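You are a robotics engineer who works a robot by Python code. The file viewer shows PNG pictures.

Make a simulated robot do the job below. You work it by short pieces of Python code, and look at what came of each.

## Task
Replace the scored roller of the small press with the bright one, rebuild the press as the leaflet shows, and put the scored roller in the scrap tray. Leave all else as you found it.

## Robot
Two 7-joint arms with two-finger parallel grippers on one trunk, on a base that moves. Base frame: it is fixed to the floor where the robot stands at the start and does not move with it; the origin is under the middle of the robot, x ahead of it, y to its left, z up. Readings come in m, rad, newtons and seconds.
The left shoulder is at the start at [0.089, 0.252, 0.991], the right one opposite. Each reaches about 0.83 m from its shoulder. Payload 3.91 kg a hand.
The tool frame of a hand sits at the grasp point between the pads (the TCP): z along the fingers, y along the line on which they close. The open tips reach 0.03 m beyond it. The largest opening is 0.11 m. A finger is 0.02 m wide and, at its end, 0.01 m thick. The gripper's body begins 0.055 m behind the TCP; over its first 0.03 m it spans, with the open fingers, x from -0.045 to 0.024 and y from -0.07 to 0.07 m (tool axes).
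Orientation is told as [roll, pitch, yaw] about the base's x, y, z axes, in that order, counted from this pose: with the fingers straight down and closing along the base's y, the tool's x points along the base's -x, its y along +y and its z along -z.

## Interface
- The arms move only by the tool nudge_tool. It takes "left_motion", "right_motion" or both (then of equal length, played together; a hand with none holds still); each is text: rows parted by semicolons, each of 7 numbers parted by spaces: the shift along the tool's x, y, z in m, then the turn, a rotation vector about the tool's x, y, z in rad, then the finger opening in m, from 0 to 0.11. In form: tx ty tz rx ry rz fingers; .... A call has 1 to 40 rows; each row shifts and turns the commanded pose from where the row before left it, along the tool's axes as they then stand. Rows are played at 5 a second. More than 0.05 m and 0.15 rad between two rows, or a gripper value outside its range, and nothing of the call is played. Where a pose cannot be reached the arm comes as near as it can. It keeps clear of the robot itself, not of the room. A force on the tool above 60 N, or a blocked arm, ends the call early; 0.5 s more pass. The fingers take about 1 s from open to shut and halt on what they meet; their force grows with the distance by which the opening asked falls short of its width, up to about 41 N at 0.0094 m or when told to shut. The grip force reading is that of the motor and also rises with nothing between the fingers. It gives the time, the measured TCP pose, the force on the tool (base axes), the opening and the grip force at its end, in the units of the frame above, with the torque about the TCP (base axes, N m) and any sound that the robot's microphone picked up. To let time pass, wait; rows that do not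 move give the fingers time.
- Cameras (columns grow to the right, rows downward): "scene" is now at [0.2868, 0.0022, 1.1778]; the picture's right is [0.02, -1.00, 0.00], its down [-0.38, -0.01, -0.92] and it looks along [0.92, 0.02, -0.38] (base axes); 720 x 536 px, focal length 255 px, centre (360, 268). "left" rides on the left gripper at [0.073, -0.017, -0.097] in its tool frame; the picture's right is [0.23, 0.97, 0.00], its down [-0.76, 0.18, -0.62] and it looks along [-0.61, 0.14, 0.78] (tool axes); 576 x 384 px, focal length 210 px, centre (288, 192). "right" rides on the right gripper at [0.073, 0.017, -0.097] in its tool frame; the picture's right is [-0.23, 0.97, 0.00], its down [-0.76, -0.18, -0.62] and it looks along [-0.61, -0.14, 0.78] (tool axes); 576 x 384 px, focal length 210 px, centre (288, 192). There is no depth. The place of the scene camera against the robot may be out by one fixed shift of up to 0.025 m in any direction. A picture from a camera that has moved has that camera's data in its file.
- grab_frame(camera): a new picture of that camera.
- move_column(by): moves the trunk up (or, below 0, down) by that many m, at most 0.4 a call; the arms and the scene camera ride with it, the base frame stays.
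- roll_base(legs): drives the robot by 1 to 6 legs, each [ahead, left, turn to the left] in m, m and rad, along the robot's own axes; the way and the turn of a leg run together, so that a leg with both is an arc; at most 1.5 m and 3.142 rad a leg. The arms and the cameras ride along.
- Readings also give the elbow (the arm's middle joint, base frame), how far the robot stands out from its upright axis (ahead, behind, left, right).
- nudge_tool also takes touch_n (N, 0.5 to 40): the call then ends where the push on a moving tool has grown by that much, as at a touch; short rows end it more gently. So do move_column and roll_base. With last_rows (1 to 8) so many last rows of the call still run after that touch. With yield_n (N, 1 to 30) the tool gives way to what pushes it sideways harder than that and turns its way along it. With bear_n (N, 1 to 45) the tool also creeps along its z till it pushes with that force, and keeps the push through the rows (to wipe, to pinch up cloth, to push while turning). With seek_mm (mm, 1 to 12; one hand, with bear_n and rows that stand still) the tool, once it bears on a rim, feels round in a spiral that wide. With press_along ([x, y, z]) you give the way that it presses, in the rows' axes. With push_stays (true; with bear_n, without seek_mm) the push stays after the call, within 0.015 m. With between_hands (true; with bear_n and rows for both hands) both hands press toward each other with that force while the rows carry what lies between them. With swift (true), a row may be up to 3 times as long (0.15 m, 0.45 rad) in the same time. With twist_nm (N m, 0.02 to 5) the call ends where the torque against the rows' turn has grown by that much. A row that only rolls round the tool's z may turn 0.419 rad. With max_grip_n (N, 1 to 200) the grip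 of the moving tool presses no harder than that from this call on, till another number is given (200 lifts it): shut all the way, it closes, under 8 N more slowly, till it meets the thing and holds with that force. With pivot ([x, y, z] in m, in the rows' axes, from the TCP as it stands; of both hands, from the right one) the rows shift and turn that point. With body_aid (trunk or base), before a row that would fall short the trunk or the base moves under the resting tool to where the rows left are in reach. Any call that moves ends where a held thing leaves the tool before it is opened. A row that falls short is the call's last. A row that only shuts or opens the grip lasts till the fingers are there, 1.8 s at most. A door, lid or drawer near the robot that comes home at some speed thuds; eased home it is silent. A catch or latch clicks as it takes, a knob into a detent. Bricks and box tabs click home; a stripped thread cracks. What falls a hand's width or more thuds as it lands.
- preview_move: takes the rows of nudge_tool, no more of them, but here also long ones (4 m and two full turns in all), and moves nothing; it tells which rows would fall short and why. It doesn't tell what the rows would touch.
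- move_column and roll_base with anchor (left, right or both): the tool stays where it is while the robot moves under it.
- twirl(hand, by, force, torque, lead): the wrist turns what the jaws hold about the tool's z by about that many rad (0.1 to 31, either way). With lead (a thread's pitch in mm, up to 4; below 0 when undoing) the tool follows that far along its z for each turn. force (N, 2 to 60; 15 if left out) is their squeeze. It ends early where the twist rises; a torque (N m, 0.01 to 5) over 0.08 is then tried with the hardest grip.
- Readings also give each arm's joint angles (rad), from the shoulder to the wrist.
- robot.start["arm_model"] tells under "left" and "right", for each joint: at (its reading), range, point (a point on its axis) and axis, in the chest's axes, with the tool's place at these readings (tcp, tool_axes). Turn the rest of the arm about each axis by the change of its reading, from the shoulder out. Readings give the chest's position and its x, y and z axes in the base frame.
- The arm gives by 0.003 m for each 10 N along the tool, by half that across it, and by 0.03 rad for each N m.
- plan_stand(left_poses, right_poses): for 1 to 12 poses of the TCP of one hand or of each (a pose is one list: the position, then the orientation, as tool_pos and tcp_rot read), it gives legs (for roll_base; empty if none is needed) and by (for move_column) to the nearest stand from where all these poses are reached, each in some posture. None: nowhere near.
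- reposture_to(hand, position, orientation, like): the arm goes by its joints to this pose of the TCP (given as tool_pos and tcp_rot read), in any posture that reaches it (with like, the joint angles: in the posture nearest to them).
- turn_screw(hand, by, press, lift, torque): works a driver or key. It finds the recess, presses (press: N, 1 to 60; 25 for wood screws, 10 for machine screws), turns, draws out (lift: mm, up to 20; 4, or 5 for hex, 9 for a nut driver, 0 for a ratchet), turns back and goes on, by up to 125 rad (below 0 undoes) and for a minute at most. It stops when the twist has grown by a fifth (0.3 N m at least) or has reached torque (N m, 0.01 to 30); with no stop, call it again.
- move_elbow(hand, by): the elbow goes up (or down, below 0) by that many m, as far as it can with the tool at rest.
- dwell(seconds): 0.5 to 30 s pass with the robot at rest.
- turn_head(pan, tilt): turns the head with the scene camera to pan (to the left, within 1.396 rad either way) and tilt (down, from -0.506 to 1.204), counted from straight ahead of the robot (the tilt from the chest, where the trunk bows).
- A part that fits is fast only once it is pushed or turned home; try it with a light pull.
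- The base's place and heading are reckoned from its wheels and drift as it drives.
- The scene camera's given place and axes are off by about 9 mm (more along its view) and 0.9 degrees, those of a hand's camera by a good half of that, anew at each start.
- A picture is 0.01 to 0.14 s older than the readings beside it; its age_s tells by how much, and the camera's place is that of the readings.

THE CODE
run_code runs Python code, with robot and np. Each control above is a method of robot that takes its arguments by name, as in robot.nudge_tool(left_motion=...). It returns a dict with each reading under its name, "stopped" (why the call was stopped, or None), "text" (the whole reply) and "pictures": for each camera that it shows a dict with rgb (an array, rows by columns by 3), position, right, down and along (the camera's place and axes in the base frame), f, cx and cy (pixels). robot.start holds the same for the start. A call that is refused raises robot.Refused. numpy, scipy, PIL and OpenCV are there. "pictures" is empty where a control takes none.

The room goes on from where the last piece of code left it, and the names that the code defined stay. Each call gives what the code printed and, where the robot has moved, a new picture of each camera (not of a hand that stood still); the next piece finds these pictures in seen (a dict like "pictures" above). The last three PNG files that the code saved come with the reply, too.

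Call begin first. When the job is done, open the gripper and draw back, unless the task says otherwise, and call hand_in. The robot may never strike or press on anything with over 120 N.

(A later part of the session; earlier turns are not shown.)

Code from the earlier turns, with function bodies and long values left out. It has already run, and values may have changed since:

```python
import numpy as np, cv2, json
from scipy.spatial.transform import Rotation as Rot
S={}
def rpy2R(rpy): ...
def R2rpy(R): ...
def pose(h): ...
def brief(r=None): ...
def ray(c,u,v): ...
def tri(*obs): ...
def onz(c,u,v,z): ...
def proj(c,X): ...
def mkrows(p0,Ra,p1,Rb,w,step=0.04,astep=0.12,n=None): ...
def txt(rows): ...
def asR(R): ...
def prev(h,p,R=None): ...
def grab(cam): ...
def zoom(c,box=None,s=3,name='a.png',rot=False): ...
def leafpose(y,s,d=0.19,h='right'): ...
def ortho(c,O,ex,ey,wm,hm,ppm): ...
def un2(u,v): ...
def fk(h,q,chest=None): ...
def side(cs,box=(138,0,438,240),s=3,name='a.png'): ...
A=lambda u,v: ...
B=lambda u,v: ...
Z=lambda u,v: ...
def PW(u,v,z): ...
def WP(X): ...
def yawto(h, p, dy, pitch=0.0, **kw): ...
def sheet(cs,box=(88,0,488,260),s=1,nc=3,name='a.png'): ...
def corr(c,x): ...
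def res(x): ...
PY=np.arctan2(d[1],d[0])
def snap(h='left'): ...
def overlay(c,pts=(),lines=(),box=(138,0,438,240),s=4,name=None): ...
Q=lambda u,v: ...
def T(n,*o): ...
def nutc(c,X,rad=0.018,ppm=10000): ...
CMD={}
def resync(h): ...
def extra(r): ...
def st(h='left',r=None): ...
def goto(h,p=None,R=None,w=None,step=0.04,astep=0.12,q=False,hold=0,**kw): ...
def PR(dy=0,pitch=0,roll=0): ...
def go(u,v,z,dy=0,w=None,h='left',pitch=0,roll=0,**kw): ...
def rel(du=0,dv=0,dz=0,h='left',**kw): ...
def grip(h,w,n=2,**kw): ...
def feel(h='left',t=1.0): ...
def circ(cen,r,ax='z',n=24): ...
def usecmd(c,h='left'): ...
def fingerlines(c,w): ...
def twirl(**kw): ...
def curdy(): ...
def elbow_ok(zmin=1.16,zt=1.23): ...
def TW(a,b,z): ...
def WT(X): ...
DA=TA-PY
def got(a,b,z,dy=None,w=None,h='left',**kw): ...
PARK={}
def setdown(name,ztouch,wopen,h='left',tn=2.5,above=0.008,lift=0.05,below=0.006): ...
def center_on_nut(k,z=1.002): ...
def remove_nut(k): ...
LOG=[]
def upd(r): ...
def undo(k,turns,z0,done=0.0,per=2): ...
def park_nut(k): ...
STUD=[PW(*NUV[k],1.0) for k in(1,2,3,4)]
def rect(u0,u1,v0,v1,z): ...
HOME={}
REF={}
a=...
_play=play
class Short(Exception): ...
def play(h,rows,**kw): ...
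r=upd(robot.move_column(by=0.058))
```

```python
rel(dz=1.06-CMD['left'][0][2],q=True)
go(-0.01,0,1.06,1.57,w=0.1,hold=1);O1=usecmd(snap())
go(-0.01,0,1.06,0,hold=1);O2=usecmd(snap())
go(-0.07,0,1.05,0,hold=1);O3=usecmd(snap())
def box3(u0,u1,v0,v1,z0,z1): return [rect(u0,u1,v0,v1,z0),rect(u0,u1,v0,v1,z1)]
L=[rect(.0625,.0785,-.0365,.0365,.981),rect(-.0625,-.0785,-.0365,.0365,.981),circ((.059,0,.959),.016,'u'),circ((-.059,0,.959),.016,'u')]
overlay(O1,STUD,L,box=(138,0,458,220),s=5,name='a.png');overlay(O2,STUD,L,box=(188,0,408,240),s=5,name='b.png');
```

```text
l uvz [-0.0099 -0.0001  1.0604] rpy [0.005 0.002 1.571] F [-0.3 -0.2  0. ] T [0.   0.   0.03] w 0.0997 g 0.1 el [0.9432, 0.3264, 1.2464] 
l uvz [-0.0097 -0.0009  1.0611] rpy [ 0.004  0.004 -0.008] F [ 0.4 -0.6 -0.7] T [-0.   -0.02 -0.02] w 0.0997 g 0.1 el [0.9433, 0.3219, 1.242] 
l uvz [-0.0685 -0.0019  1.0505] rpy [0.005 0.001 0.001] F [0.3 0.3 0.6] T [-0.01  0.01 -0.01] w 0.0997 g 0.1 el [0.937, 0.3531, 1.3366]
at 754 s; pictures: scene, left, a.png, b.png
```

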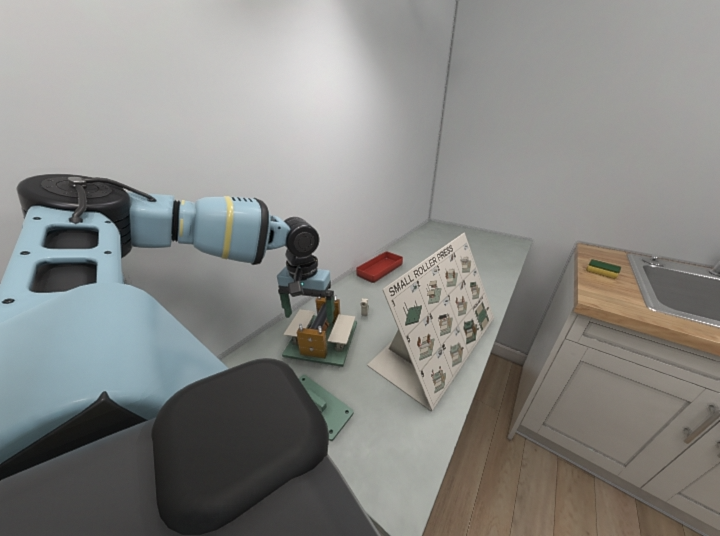

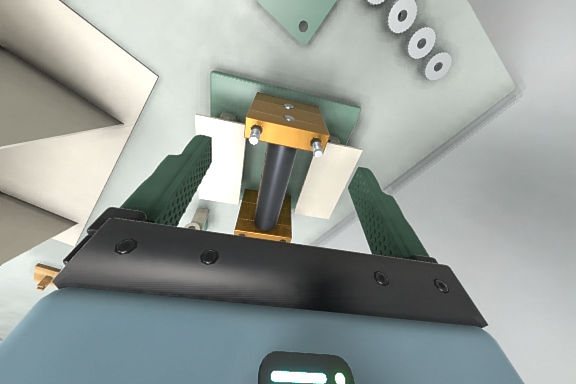

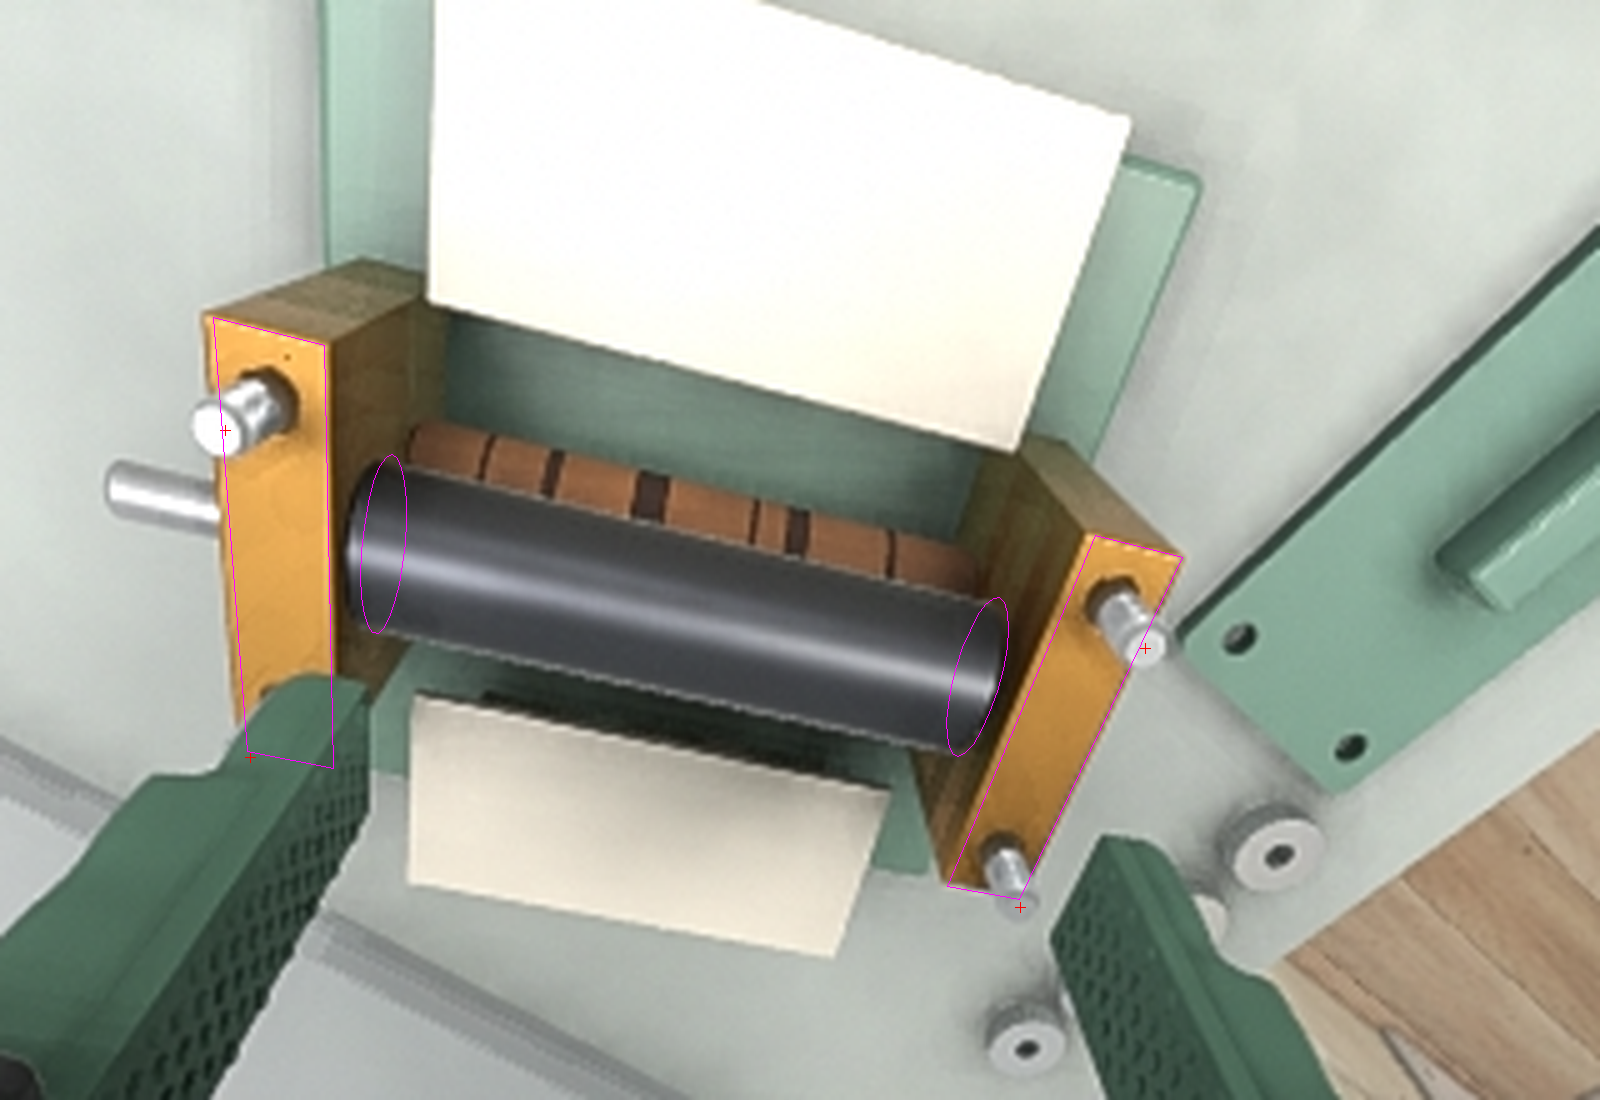

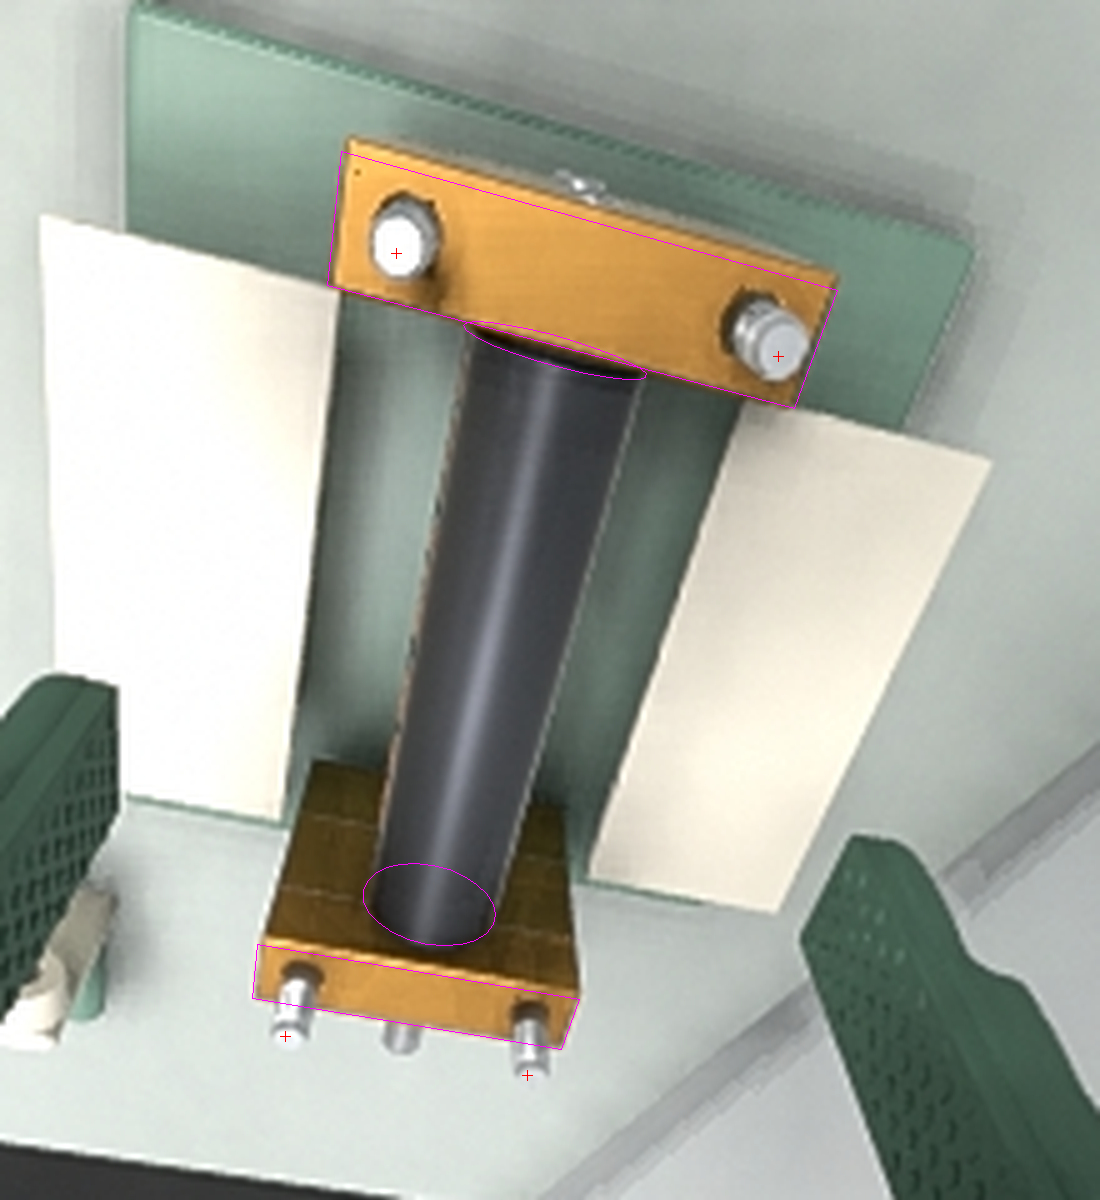

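```python
def lift_block(name,u,z,zclear):
    go(u,0,1.045,0,w=0.09,q=True,hold=1)
    r=go(u,0,z,0,step=0.005,touch_n=3,hold=1)
    if r['stopped']: return False
    REF[name]=[usecmd(snap())]
    grip('left',0.0,4,max_grip_n=25);feel()
    HOME[name]=WP(CMD['left'][0]);REF[name].append(usecmd(snap()))
    while CMD['left'][0][2]<zclear-0.001:
        r=rel(dz=min(0.01,zclear-CMD['left'][0][2]),step=0.002,touch_n=6);REF[name].append(usecmd(snap()))
        if r['stopped']:return False
    return True
ok=lift_block('capN',-0.0708,0.993,1.038)
sheet(REF['capN'][:2]+REF['capN'][-2:],box=(208,100,368,220),s=5,nc=2)
```

```text
l uvz [-0.0704 -0.0009  0.9933] rpy [-0.005  0.002 -0.003] F [ 0.1 -0.3  1. ] T [ 0.03  0.01 -0.02] w 0.0897 g 0.0 el [0.9446, 0.3443, 1.3085] 
l uvz [-0.0701 -0.0012  0.9937] rpy [-0.003  0.002 -0.003] F [ 0.1  1.6 -1. ] T [-0.04  0.01  0.01] w 0.0719 g 23.7 el [0.9457, 0.3442, 1.3098] 
l uvz [-0.0701 -0.0012  0.9937] rpy [-0.003  0.002 -0.003] F [-1.5  1.1  0.4] T [ 0.02  0.01 -0.01] w 0.0719 g 23.9 el [0.9457, 0.3442, 1.3098] 
l uvz [-0.0705 -0.0004  1.0015] rpy [-0.003  0.002 -0.003] F [ 0.1 -0.3 -2.1] T [ 0.04 -0.   -0.02] w 0.0719 g 23.4 el [0.9432, 0.3456, 1.3141] 
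l uvz [-0.0715 -0.0013  1.0126] rpy [-0.001  0.001 -0.002] F [-0.2 -0.1 -1.6] T [ 0.   -0.01  0.01] w 0.0719 g 23.1 el [0.9424, 0.3488, 1.3199] 
l uvz [-0.0713 -0.0001  1.0248] rpy [-0.003  0.    -0.005] F [-0.2  0.5 -1. ] T [-0.01  0.04 -0.04] w 0.0719 g 23.5 el [0.942, 0.3496, 1.3251] 
l uvz [-0.0712 -0.0002  1.0341] rpy [-0.002  0.003 -0.001] F [ 0.6  1.  -1.3] T [-0.01 -0.03  0.02] w 0.0719 g 23.3 el [0.9411, 0.3501, 1.3309] 
l uvz [-0.0705  0.0005  1.0382] rpy [-0.002  0.003 -0.001] F [-0.2 -0.7 -1.2] T [ 0.03  0.01 -0.01] w 0.0719 g 23.7 el [0.9422, 0.3528, 1.3346]
at 770 s; pictures: scene, left, a.png
```

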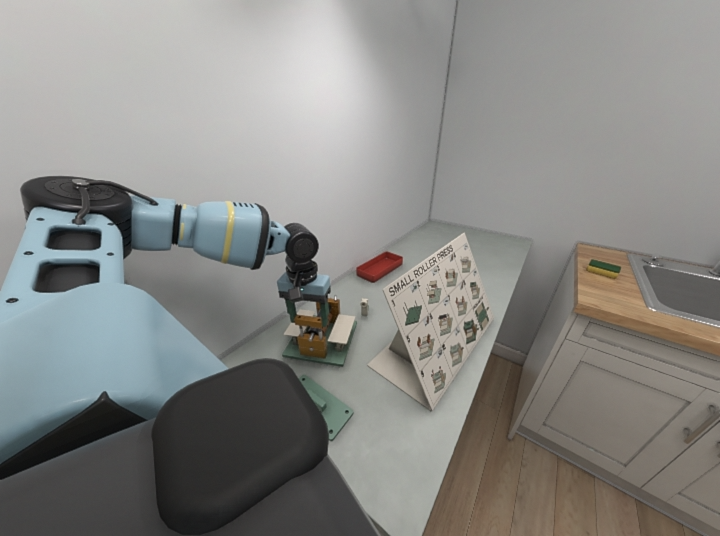

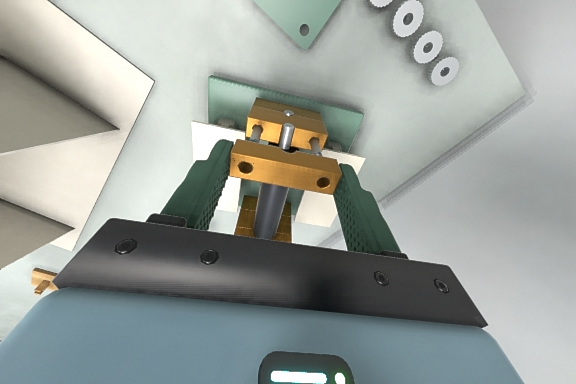

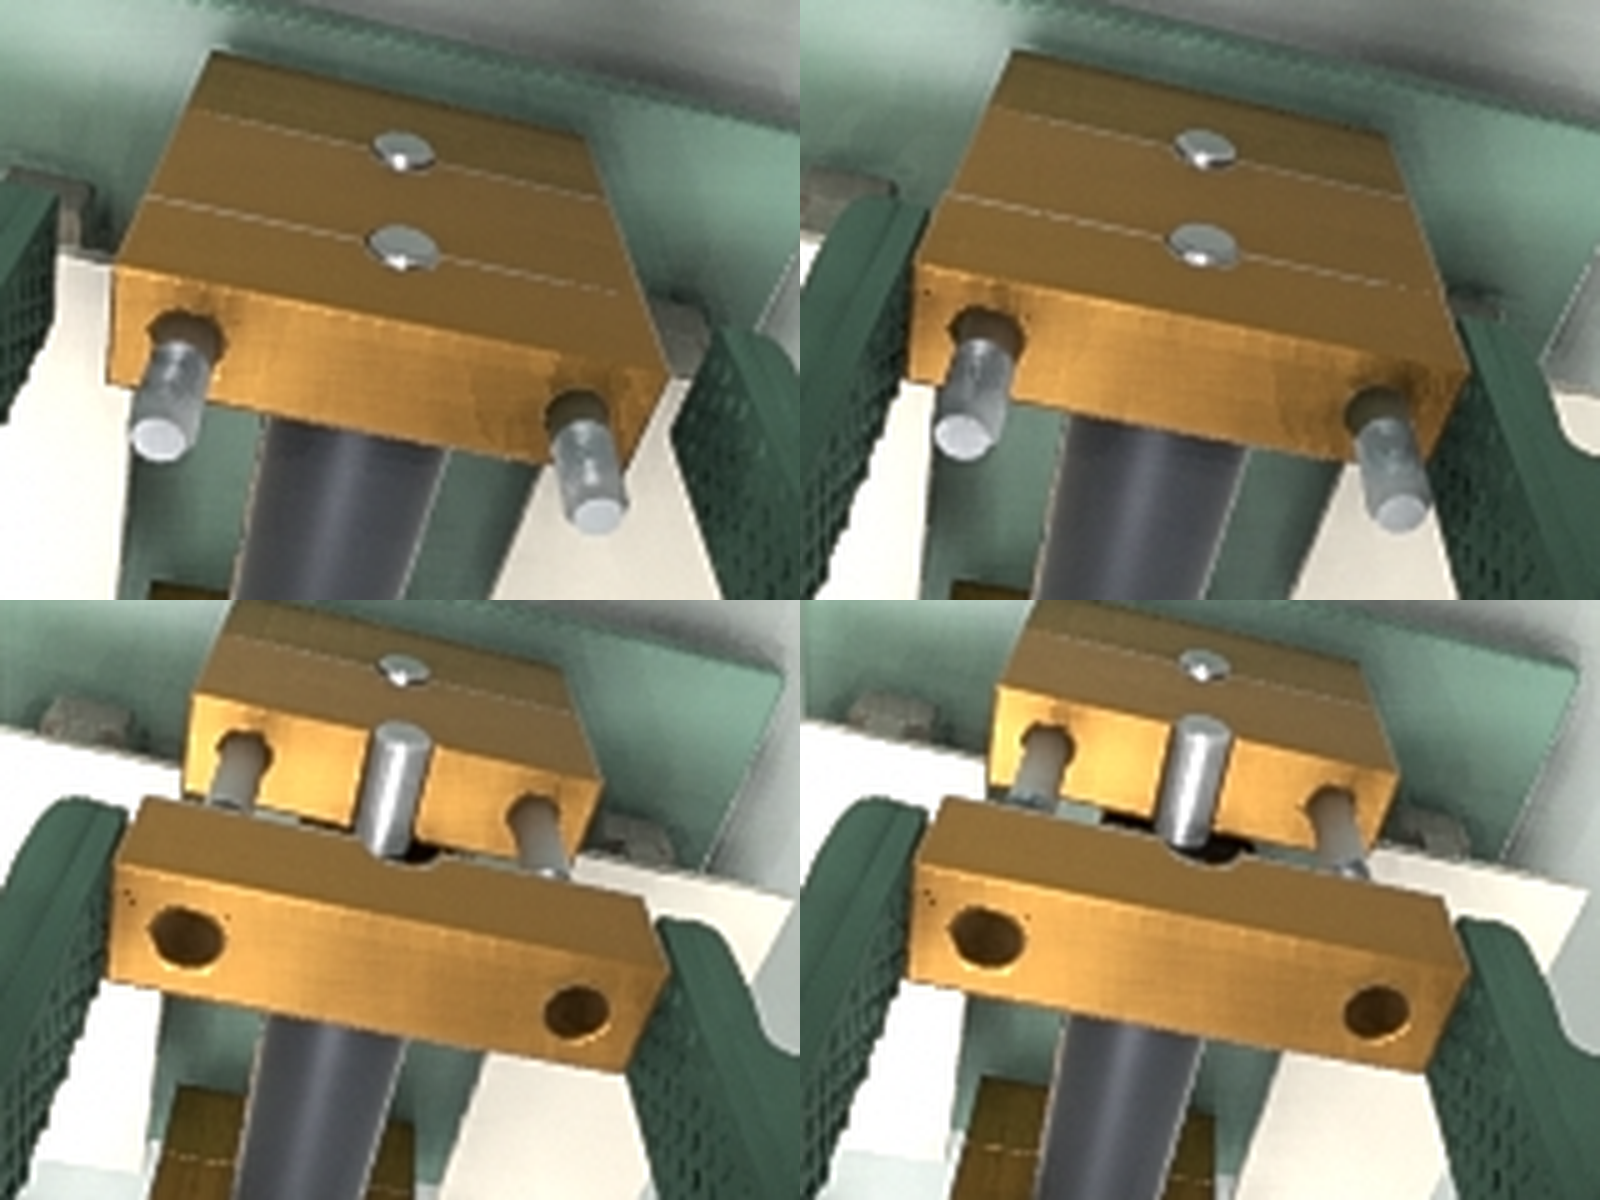

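```python
def park_block(name,a,ztouch,b=0.082):
    rel(dz=1.05-CMD['left'][0][2],q=True,step=0.01)
    go(-0.13,-0.03,1.05,0.6,q=True,step=0.03,astep=0.1)
    got(a,b,1.0,q=True,step=0.03,astep=0.1)
    ok=setdown(name,ztouch,0.09,above=0.008,below=0.008,lift=0.06)
    got(a,b,1.0,q=True)
    go(-0.13,-0.03,1.05,0.6,q=True,step=0.03,astep=0.1)
    return ok
ok=park_block('capN',0.222,0.923)
if ok: ok=lift_block('capF',0.0705,0.993,1.038)
sheet(list(PARK['capN'][2:])+[REF['capF'][1],REF['capF'][-1]],box=(208,100,368,220),s=5,nc=2)
```

```text
l uvz [-0.2275 -0.1153  0.9249] rpy [-0.002  0.004  1.129] F [-0.1  0.6  0.3] T [ 0.02 -0.08  0.02] w 0.0719 g 23.3 el [0.9365, 0.3313, 1.1725] stopped in row 10 (left hand): the force on the tool changed by as much as was asked; the commanded pose now lies on the row's line, as far along as the tool got
l uvz [-0.2275 -0.1156  0.9248] rpy [-0.002  0.004  1.129] F [-0.1 -0.5  0.9] T [-0.    0.01  0.02] w 0.0894 g 0.1 el [0.9365, 0.3313, 1.1725] 
l uvz [0.0707 0.0003 0.991 ] rpy [0.009 0.002 0.006] F [ 0.8 -0.1  0.4] T [-0.   -0.02 -0.01] w 0.0894 g 0.1 el [0.8935, 0.2272, 1.3058] 
l uvz [ 0.0704 -0.      0.9909] rpy [-0.002  0.001  0.004] F [ 0.2 -2.6 -0.4] T [-0.01  0.03 -0.04] w 0.0718 g 24.0 el [0.893, 0.227, 1.3045] 
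l uvz [ 0.0704 -0.      0.9909] rpy [-0.002  0.001  0.004] F [ 0.3 -2.3 -0.3] T [-0.02  0.    0.  ] w 0.0718 g 23.6 el [0.893, 0.227, 1.3045] 
l uvz [0.0718 0.0004 0.9952] rpy [-0.004  0.001  0.004] F [ 1.1 -2.9 -0.9] T [-0.06  0.02  0.02] w 0.0718 g 24.4 el [0.8922, 0.229, 1.3045] stopped in row 4 (left hand): the force on the tool changed by as much as was asked; the commanded pose now lies on the row's line, as far along as the tool got
at 794 s; pictures: scene, left, a.png
```

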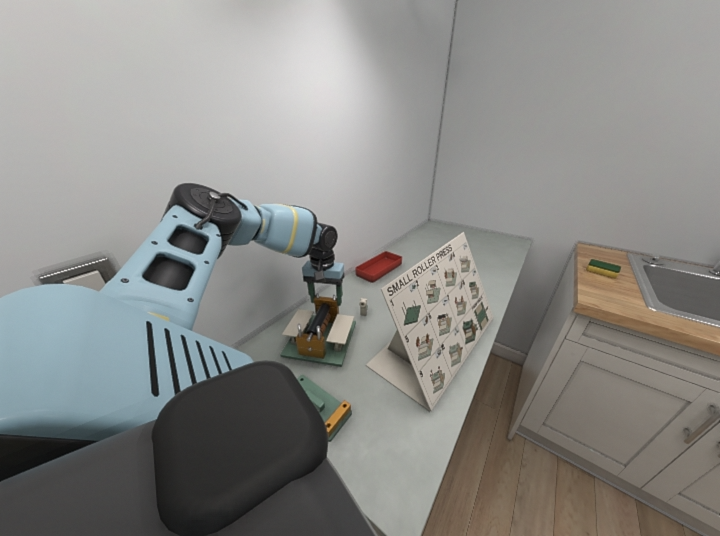

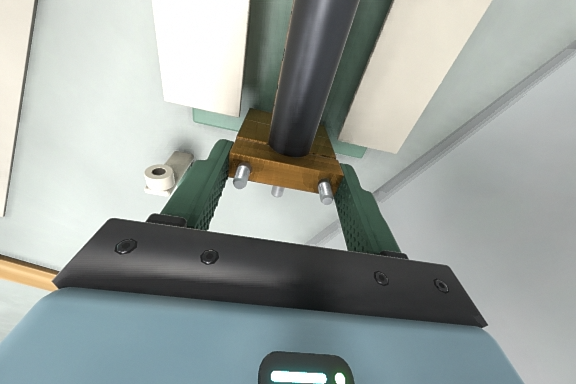

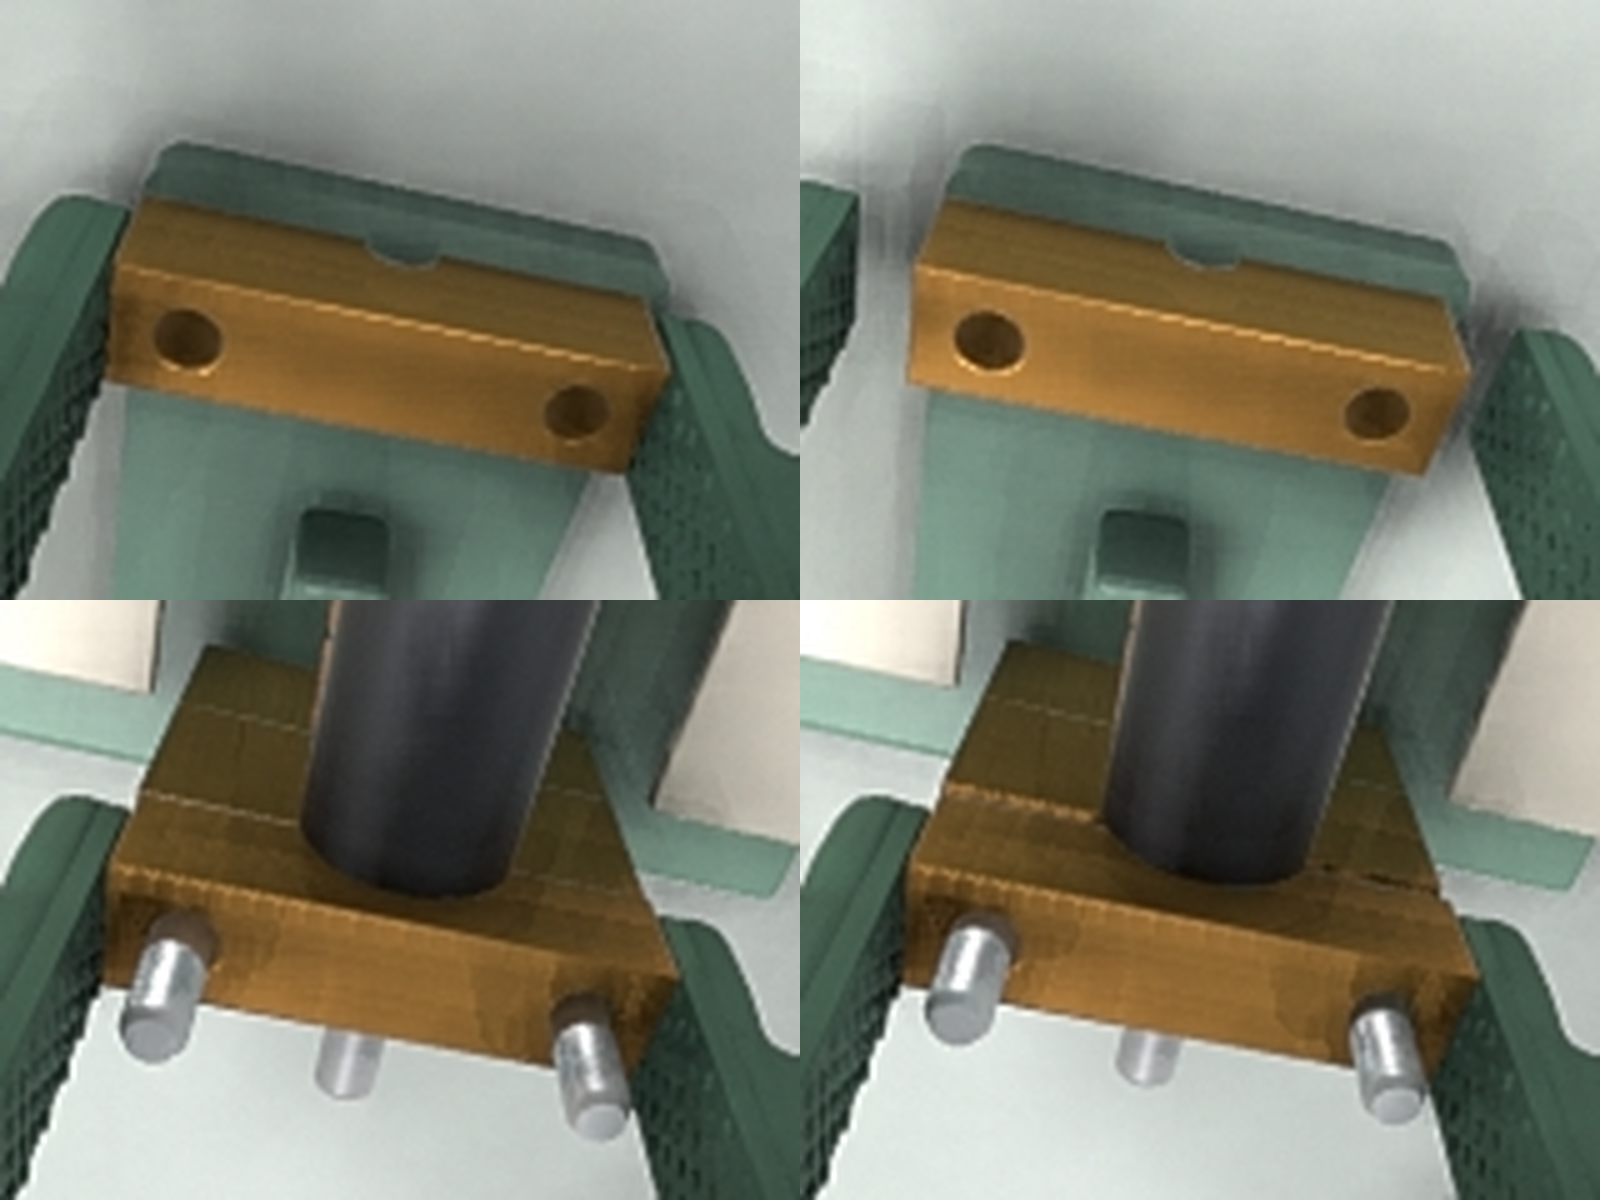

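```python
def meanF(h='left',t=1.0):
    upd(robot.dwell(seconds=t));return Rot.from_euler('z',-PY).apply(S.get(h+'_mean force',S[h+'_ft_force']))
def relax(h='left',n=3,tol=0.7,k=0.00025):
    for i in range(n):
        upd(robot.dwell(seconds=1.0));F=Rot.from_euler('z',-PY).apply(S[h+'_ft_force']);print('  F',F.round(1))
        if np.hypot(F[0],F[1])<tol: break
        rel(du=float(np.clip(k*F[0],-.001,.001)),dv=float(np.clip(k*F[1],-.001,.001)),h=h,q=True,hold=1)
    return F
def lift_to(name,zclear,tn=6):
    tries=0
    while CMD['left'][0][2]<zclear-0.001:
        r=rel(dz=min(0.01,zclear-CMD['left'][0][2]),step=0.002,touch_n=tn);REF[name].append(usecmd(snap()))
        if r['stopped']:
            tries+=1
            if tries>3: return False
            relax()
    return True
relax()
ok=lift_to('capF',1.038)
sheet(REF['capF'][-2:],box=(208,100,368,220),s=5,nc=2)
```

```text
F [ 0.7 -5.  -0.4]
  F [ 0.2 -3.1 -3.3]
  F [ 0.3  0.1 -1.2]
l uvz [ 0.0722 -0.0011  1.0058] rpy [0.    0.001 0.006] F [-0.2  0.  -1.5] T [-0.01  0.01 -0.01] w 0.0718 g 23.5 el [0.8963, 0.2282, 1.3132] 
l uvz [ 0.07   -0.0006  1.0146] rpy [-0.002  0.001  0.004] F [-0.5 -2.3 -1.7] T [-0.04  0.   -0.04] w 0.0718 g 24.0 el [0.8952, 0.2345, 1.314] 
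l uvz [ 0.0695 -0.001   1.0242] rpy [0.    0.001 0.004] F [ 1.  -0.1 -1.3] T [-0.   -0.02 -0.01] w 0.0718 g 24.0 el [0.8975, 0.2348, 1.3145] 
l uvz [ 0.0722 -0.001   1.035 ] rpy [-0.     0.004  0.004] F [ 0.2  0.5 -2.6] T [ 0.   -0.01  0.01] w 0.0718 g 24.0 el [0.8985, 0.2369, 1.3195] 
l uvz [ 0.0715 -0.0012  1.0388] rpy [-0.     0.001  0.003] F [-0.8 -0.1 -1.5] T [ 0.02  0.02 -0.01] w 0.0718 g 24.1 el [0.8977, 0.2376, 1.321]
at 807 s; pictures: scene, left, a.png
```

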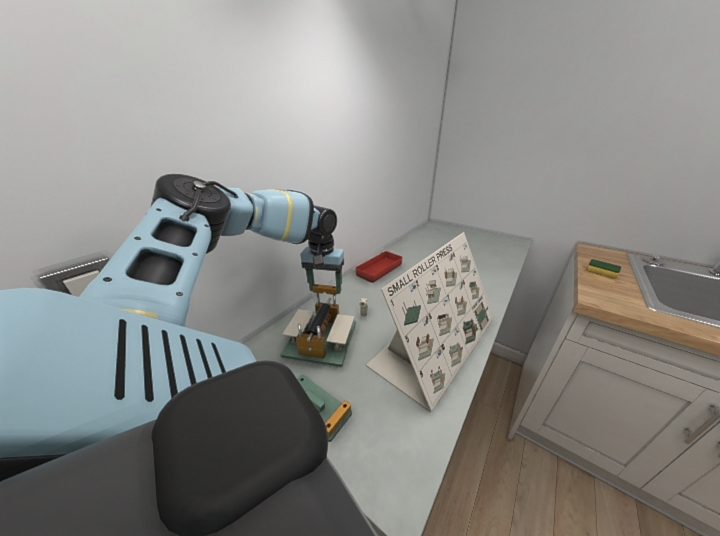

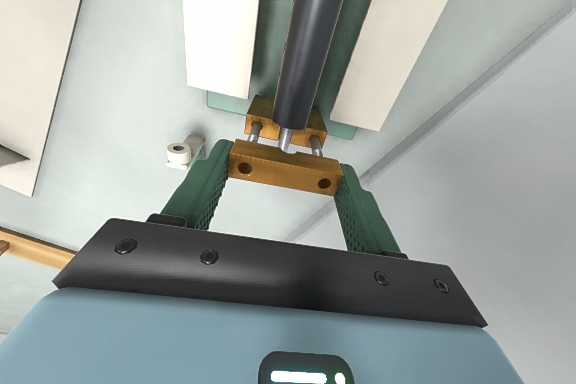

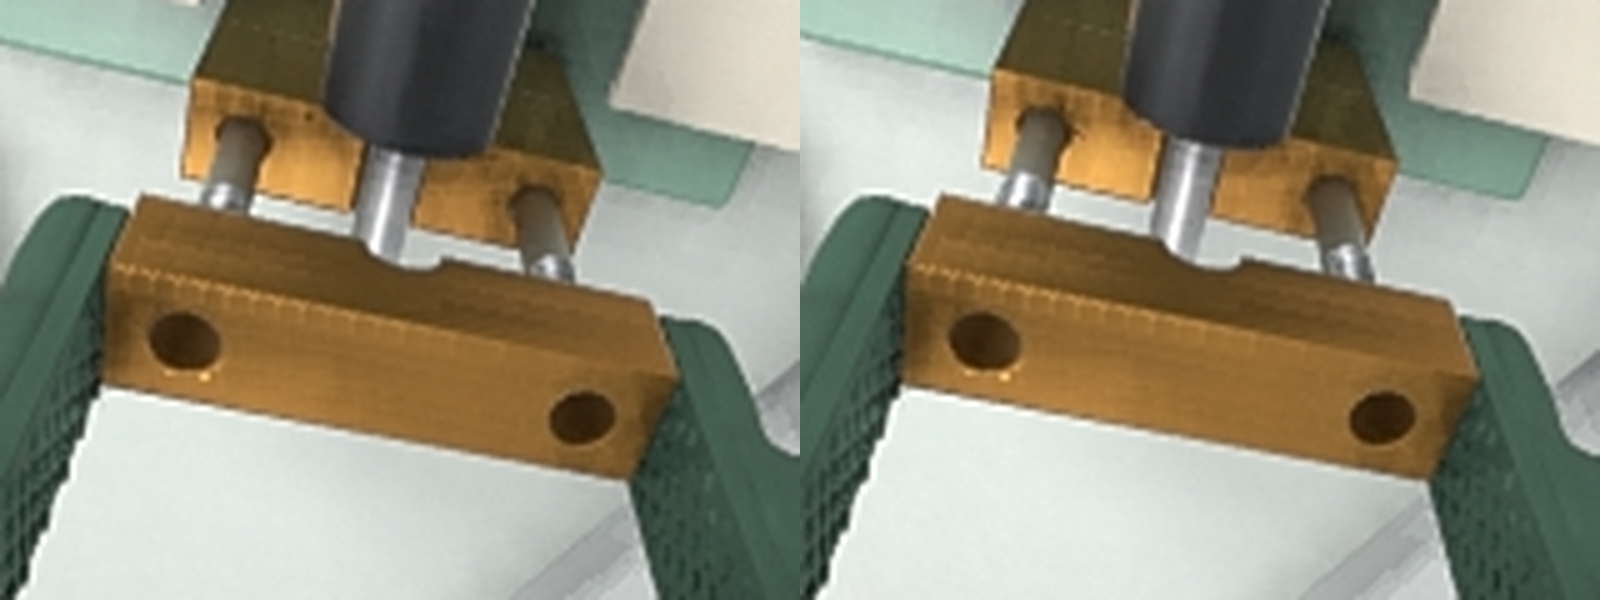

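```python
ok=park_block('capF',0.247,0.922)
if ok:
    go(0.003,-0.0005,1.04,0,w=0.042,q=True,hold=1)
    r=go(0.003,-0.0005,0.978,0,step=0.005,touch_n=3,hold=1)
    REF['black']=[usecmd(snap())]
    if not r['stopped']:
        grip('left',0.0,4,max_grip_n=200);relax()
        HOME['black']=WP(CMD['left'][0]);REF['black'].append(usecmd(snap()))
        ok=lift_to('black',1.0,tn=14);feel()
        sheet([PARK['capF'][3]]+REF['black'][1:2]+REF['black'][-1:],box=(208,0,368,240),s=3.5,nc=3)
```

```text
l uvz [-0.2177 -0.0916  0.9218] rpy [-0.001 -0.001  1.127] F [-0.6  0.6  0.6] T [0.02 0.02 0.  ] w 0.0718 g 24.1 el [0.9347, 0.3039, 1.2735] stopped in row 10 (left hand): the force on the tool changed by as much as was asked; the commanded pose now lies on the row's line, as far along as the tool got
l uvz [-0.2177 -0.0919  0.9217] rpy [ 0.    -0.001  1.128] F [-0.  -0.4  0. ] T [-0.02 -0.03 -0.02] w 0.0899 g 0.1 el [0.9354, 0.3017, 1.2718] 
l uvz [ 0.0027 -0.0018  0.9782] rpy [ 0.006 -0.002 -0.001] F [ 0.1 -0.9 -0.2] T [-0.01 -0.02  0.03] w 0.0421 g 0.1 el [0.932, 0.291, 1.2806] 
l uvz [ 0.0034 -0.0015  0.9785] rpy [ 0.001  0.003 -0.002] F [1.6 0.9 0.6] T [0.03 0.07 0.  ] w 0.0292 g 40.6 el [0.932, 0.291, 1.2806] 
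  F [ 1.5  0.5 -0.4]
  F [ 0.5  0.7 -0.3]
  F [0.4 1.7 1.6]
l uvz [ 0.0034 -0.0006  0.9874] rpy [ 0.001  0.003 -0.002] F [-0.2 -0.1 -7.3] T [-0.03 -0.02  0.01] w 0.0292 g 41.4 el [0.9332, 0.2962, 1.2788] 
l uvz [ 0.005  -0.0003  0.9968] rpy [ 0.001  0.002 -0.002] F [-0.2 -0.1 -5.7] T [-0.    0.01  0.01] w 0.0292 g 41.1 el [0.9344, 0.2968, 1.2793] 
l uvz [ 0.0044 -0.0004  1.0003] rpy [ 0.001  0.002 -0.002] F [ 0.  -0.1 -6.2] T [-0.04  0.    0.02] w 0.0292 g 40.9 el [0.9338, 0.2997, 1.2811] 
l uvz [ 0.0044 -0.0004  1.0001] rpy [ 0.001  0.002 -0.002] F [-0.2  0.7 -6.2] T [-0.03 -0.02  0.01] w 0.0292 g 40.9 el [0.9338, 0.2997, 1.2811]
at 837 s; pictures: scene, left, a.png
```

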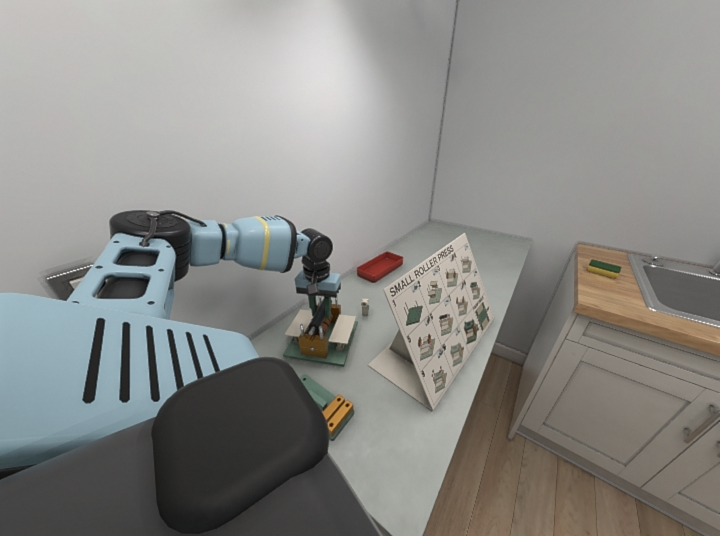

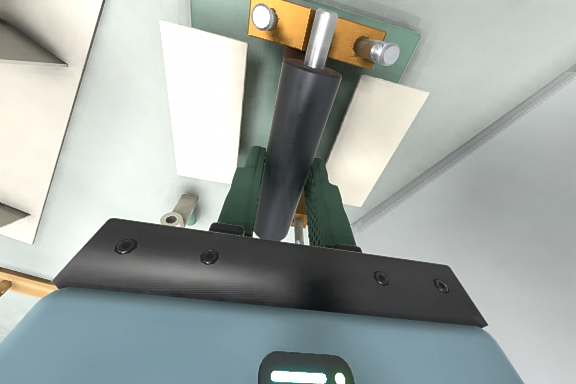

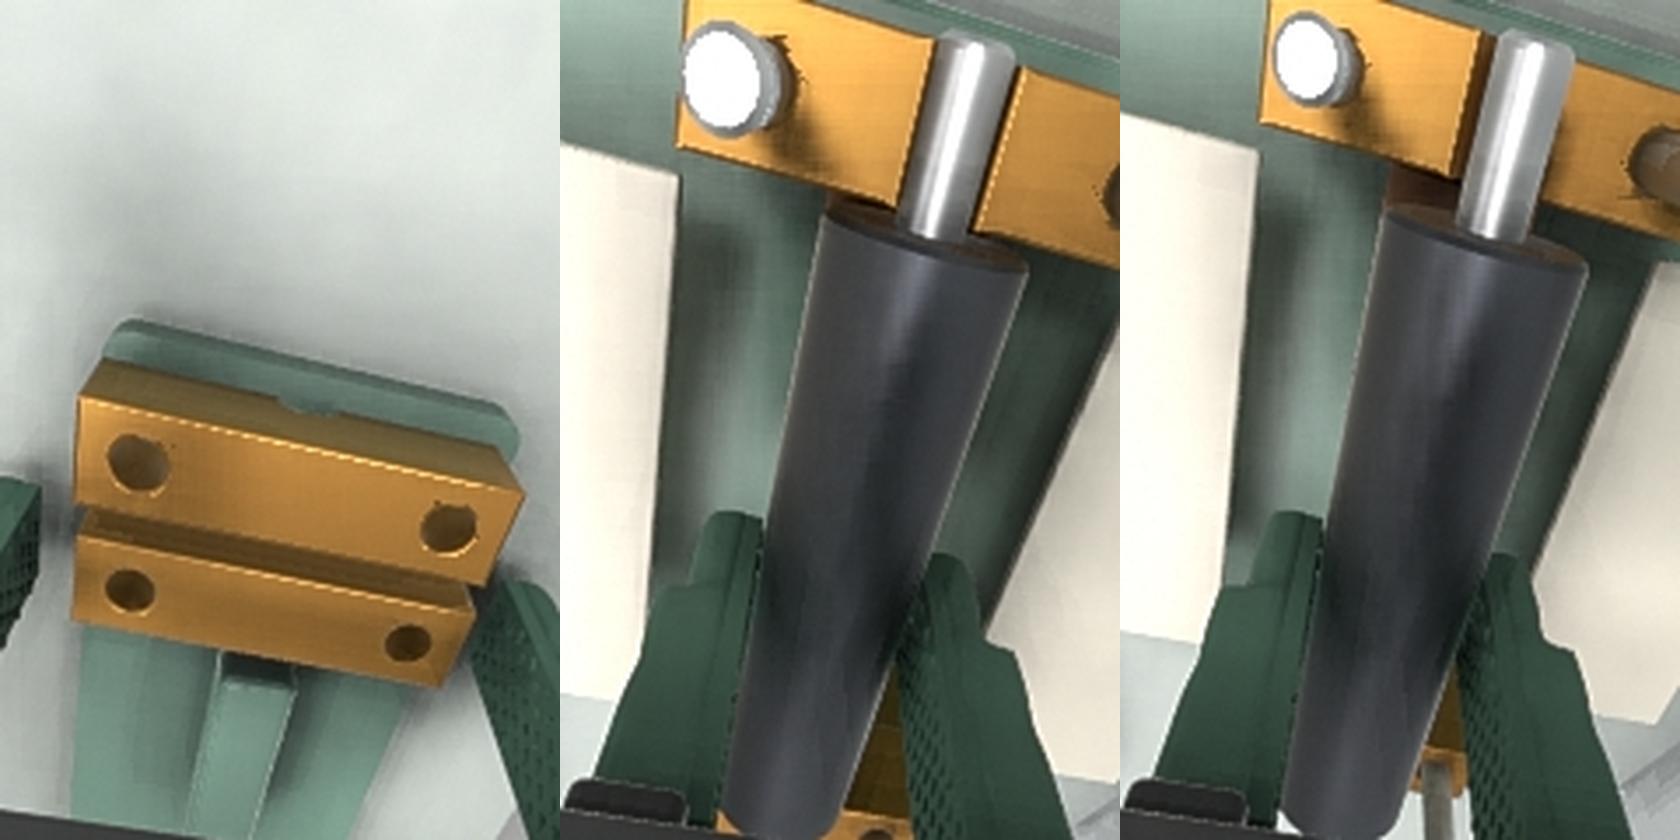

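```python
print('leaflet base corner',WT(onz(O3,157,77,0.885)))
DB=DA-np.pi/2
rel(dz=1.06-CMD['left'][0][2],q=True,step=0.01)
go(-0.16,-0.04,1.06,-0.2,q=True,step=0.02,astep=0.06)
got(0.16,0.09,1.0,DB,step=0.02,astep=0.06)
def setroller(name,ztouch,h='left',wopen=0.036):
    p=CMD[h][0].copy()
    goto(h,[p[0],p[1],ztouch+0.008],step=0.015,q=True,hold=1)
    r=goto(h,[p[0],p[1],ztouch-0.008],step=0.001,touch_n=5)
    if not r['stopped']: print('NO TOUCH');return False
    for i in range(4):
        F=feel(h)
        if F[2]>-1.5: break
        rel(dz=-0.0005,h=h,q=True,hold=1)
    PARK[name]=(np.array([p[0],p[1],CMD[h][0][2]]),CMD[h][1].copy())
    pre=snap(h);grip(h,0.024,3);grip(h,0.028,3);grip(h,wopen,3);a=snap(h);feel(h,3);b=snap(h);PARK[name]+=(pre,b)
    sheet([pre,a,b],box=(208,0,368,240),s=3.5,nc=3);return True
setroller('black',0.917)
```

```text
leaflet base corner [0.2585 0.2418 0.885 ]
l uvz [-0.2463 -0.1768  1.0002] rpy [-0.004  0.    -0.438] F [-0.2 -0.2 -6.9] T [-0.01 -0.01 -0.01] w 0.0292 g 41.0 el [0.8913, 0.2295, 1.3348] 
l uvz [-0.2465 -0.1742  0.9163] rpy [-0.002  0.    -0.438] F [ 0.1 -0.4 -6. ] T [0.02 0.02 0.02] w 0.0292 g 40.9 el [0.8524, 0.1835, 1.3168] stopped in row 11 (left hand): the force on the tool changed by as much as was asked; the commanded pose now lies on the row's line, as far along as the tool got
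l uvz [-0.2466 -0.1744  0.9162] rpy [-0.002  0.002 -0.438] F [-0.3  0.7 -6.1] T [ 0.02  0.08 -0.02] w 0.0292 g 40.9 el [0.8524, 0.1835, 1.3168] 
l uvz [-0.2465 -0.1736  0.9163] rpy [-0.002 -0.001 -0.439] F [-0.2  0.1 -6.2] T [ 0.03  0.07 -0.03] w 0.0292 g 40.9 el [0.8562, 0.1816, 1.3181] 
l uvz [-0.2472 -0.1755  0.9154] rpy [-0.002  0.001 -0.439] F [ 0.9 -1.4 -3.7] T [0.05 0.16 0.01] w 0.0292 g 40.9 el [0.8549, 0.179, 1.318] 
l uvz [-0.2471 -0.1756  0.9154] rpy [-0.002 -0.001 -0.439] F [ 0.   0.4 -2.2] T [ 0.21  0.32 -0.04] w 0.0292 g 41.3 el [0.8549, 0.179, 1.318] 
l uvz [-0.2457 -0.1756  0.9145] rpy [-0.002  0.    -0.438] F [-0.8  0.5 -7.4] T [ 0.03 -0.02  0.02] w 0.0295 g 20.9 el [0.8549, 0.1779, 1.3182] 
l uvz [-0.2473 -0.1759  0.9164] rpy [-0.001 -0.001 -0.44 ] F [ 1.7  1.5 -3.7] T [ 0.02 -0.01  0.  ] w 0.0296 g 4.7 el [0.8539, 0.1813, 1.3158] 
l uvz [-0.2472 -0.1763  0.9141] rpy [-0.001 -0.001 -0.44 ] F [-0.1  0.4  0.3] T [ 0.   -0.01 -0.02] w 0.0365 g 0.1 el [0.8519, 0.1792, 1.3172] 
l uvz [-0.2471 -0.1762  0.9142] rpy [-0.001 -0.001 -0.44 ] F [-0.1  0.8 -0.7] T [0.03 0.02 0.02] w 0.0365 g 0.1 el [0.8535, 0.1798, 1.3166]
at 861 s; pictures: scene, left, a.png
```

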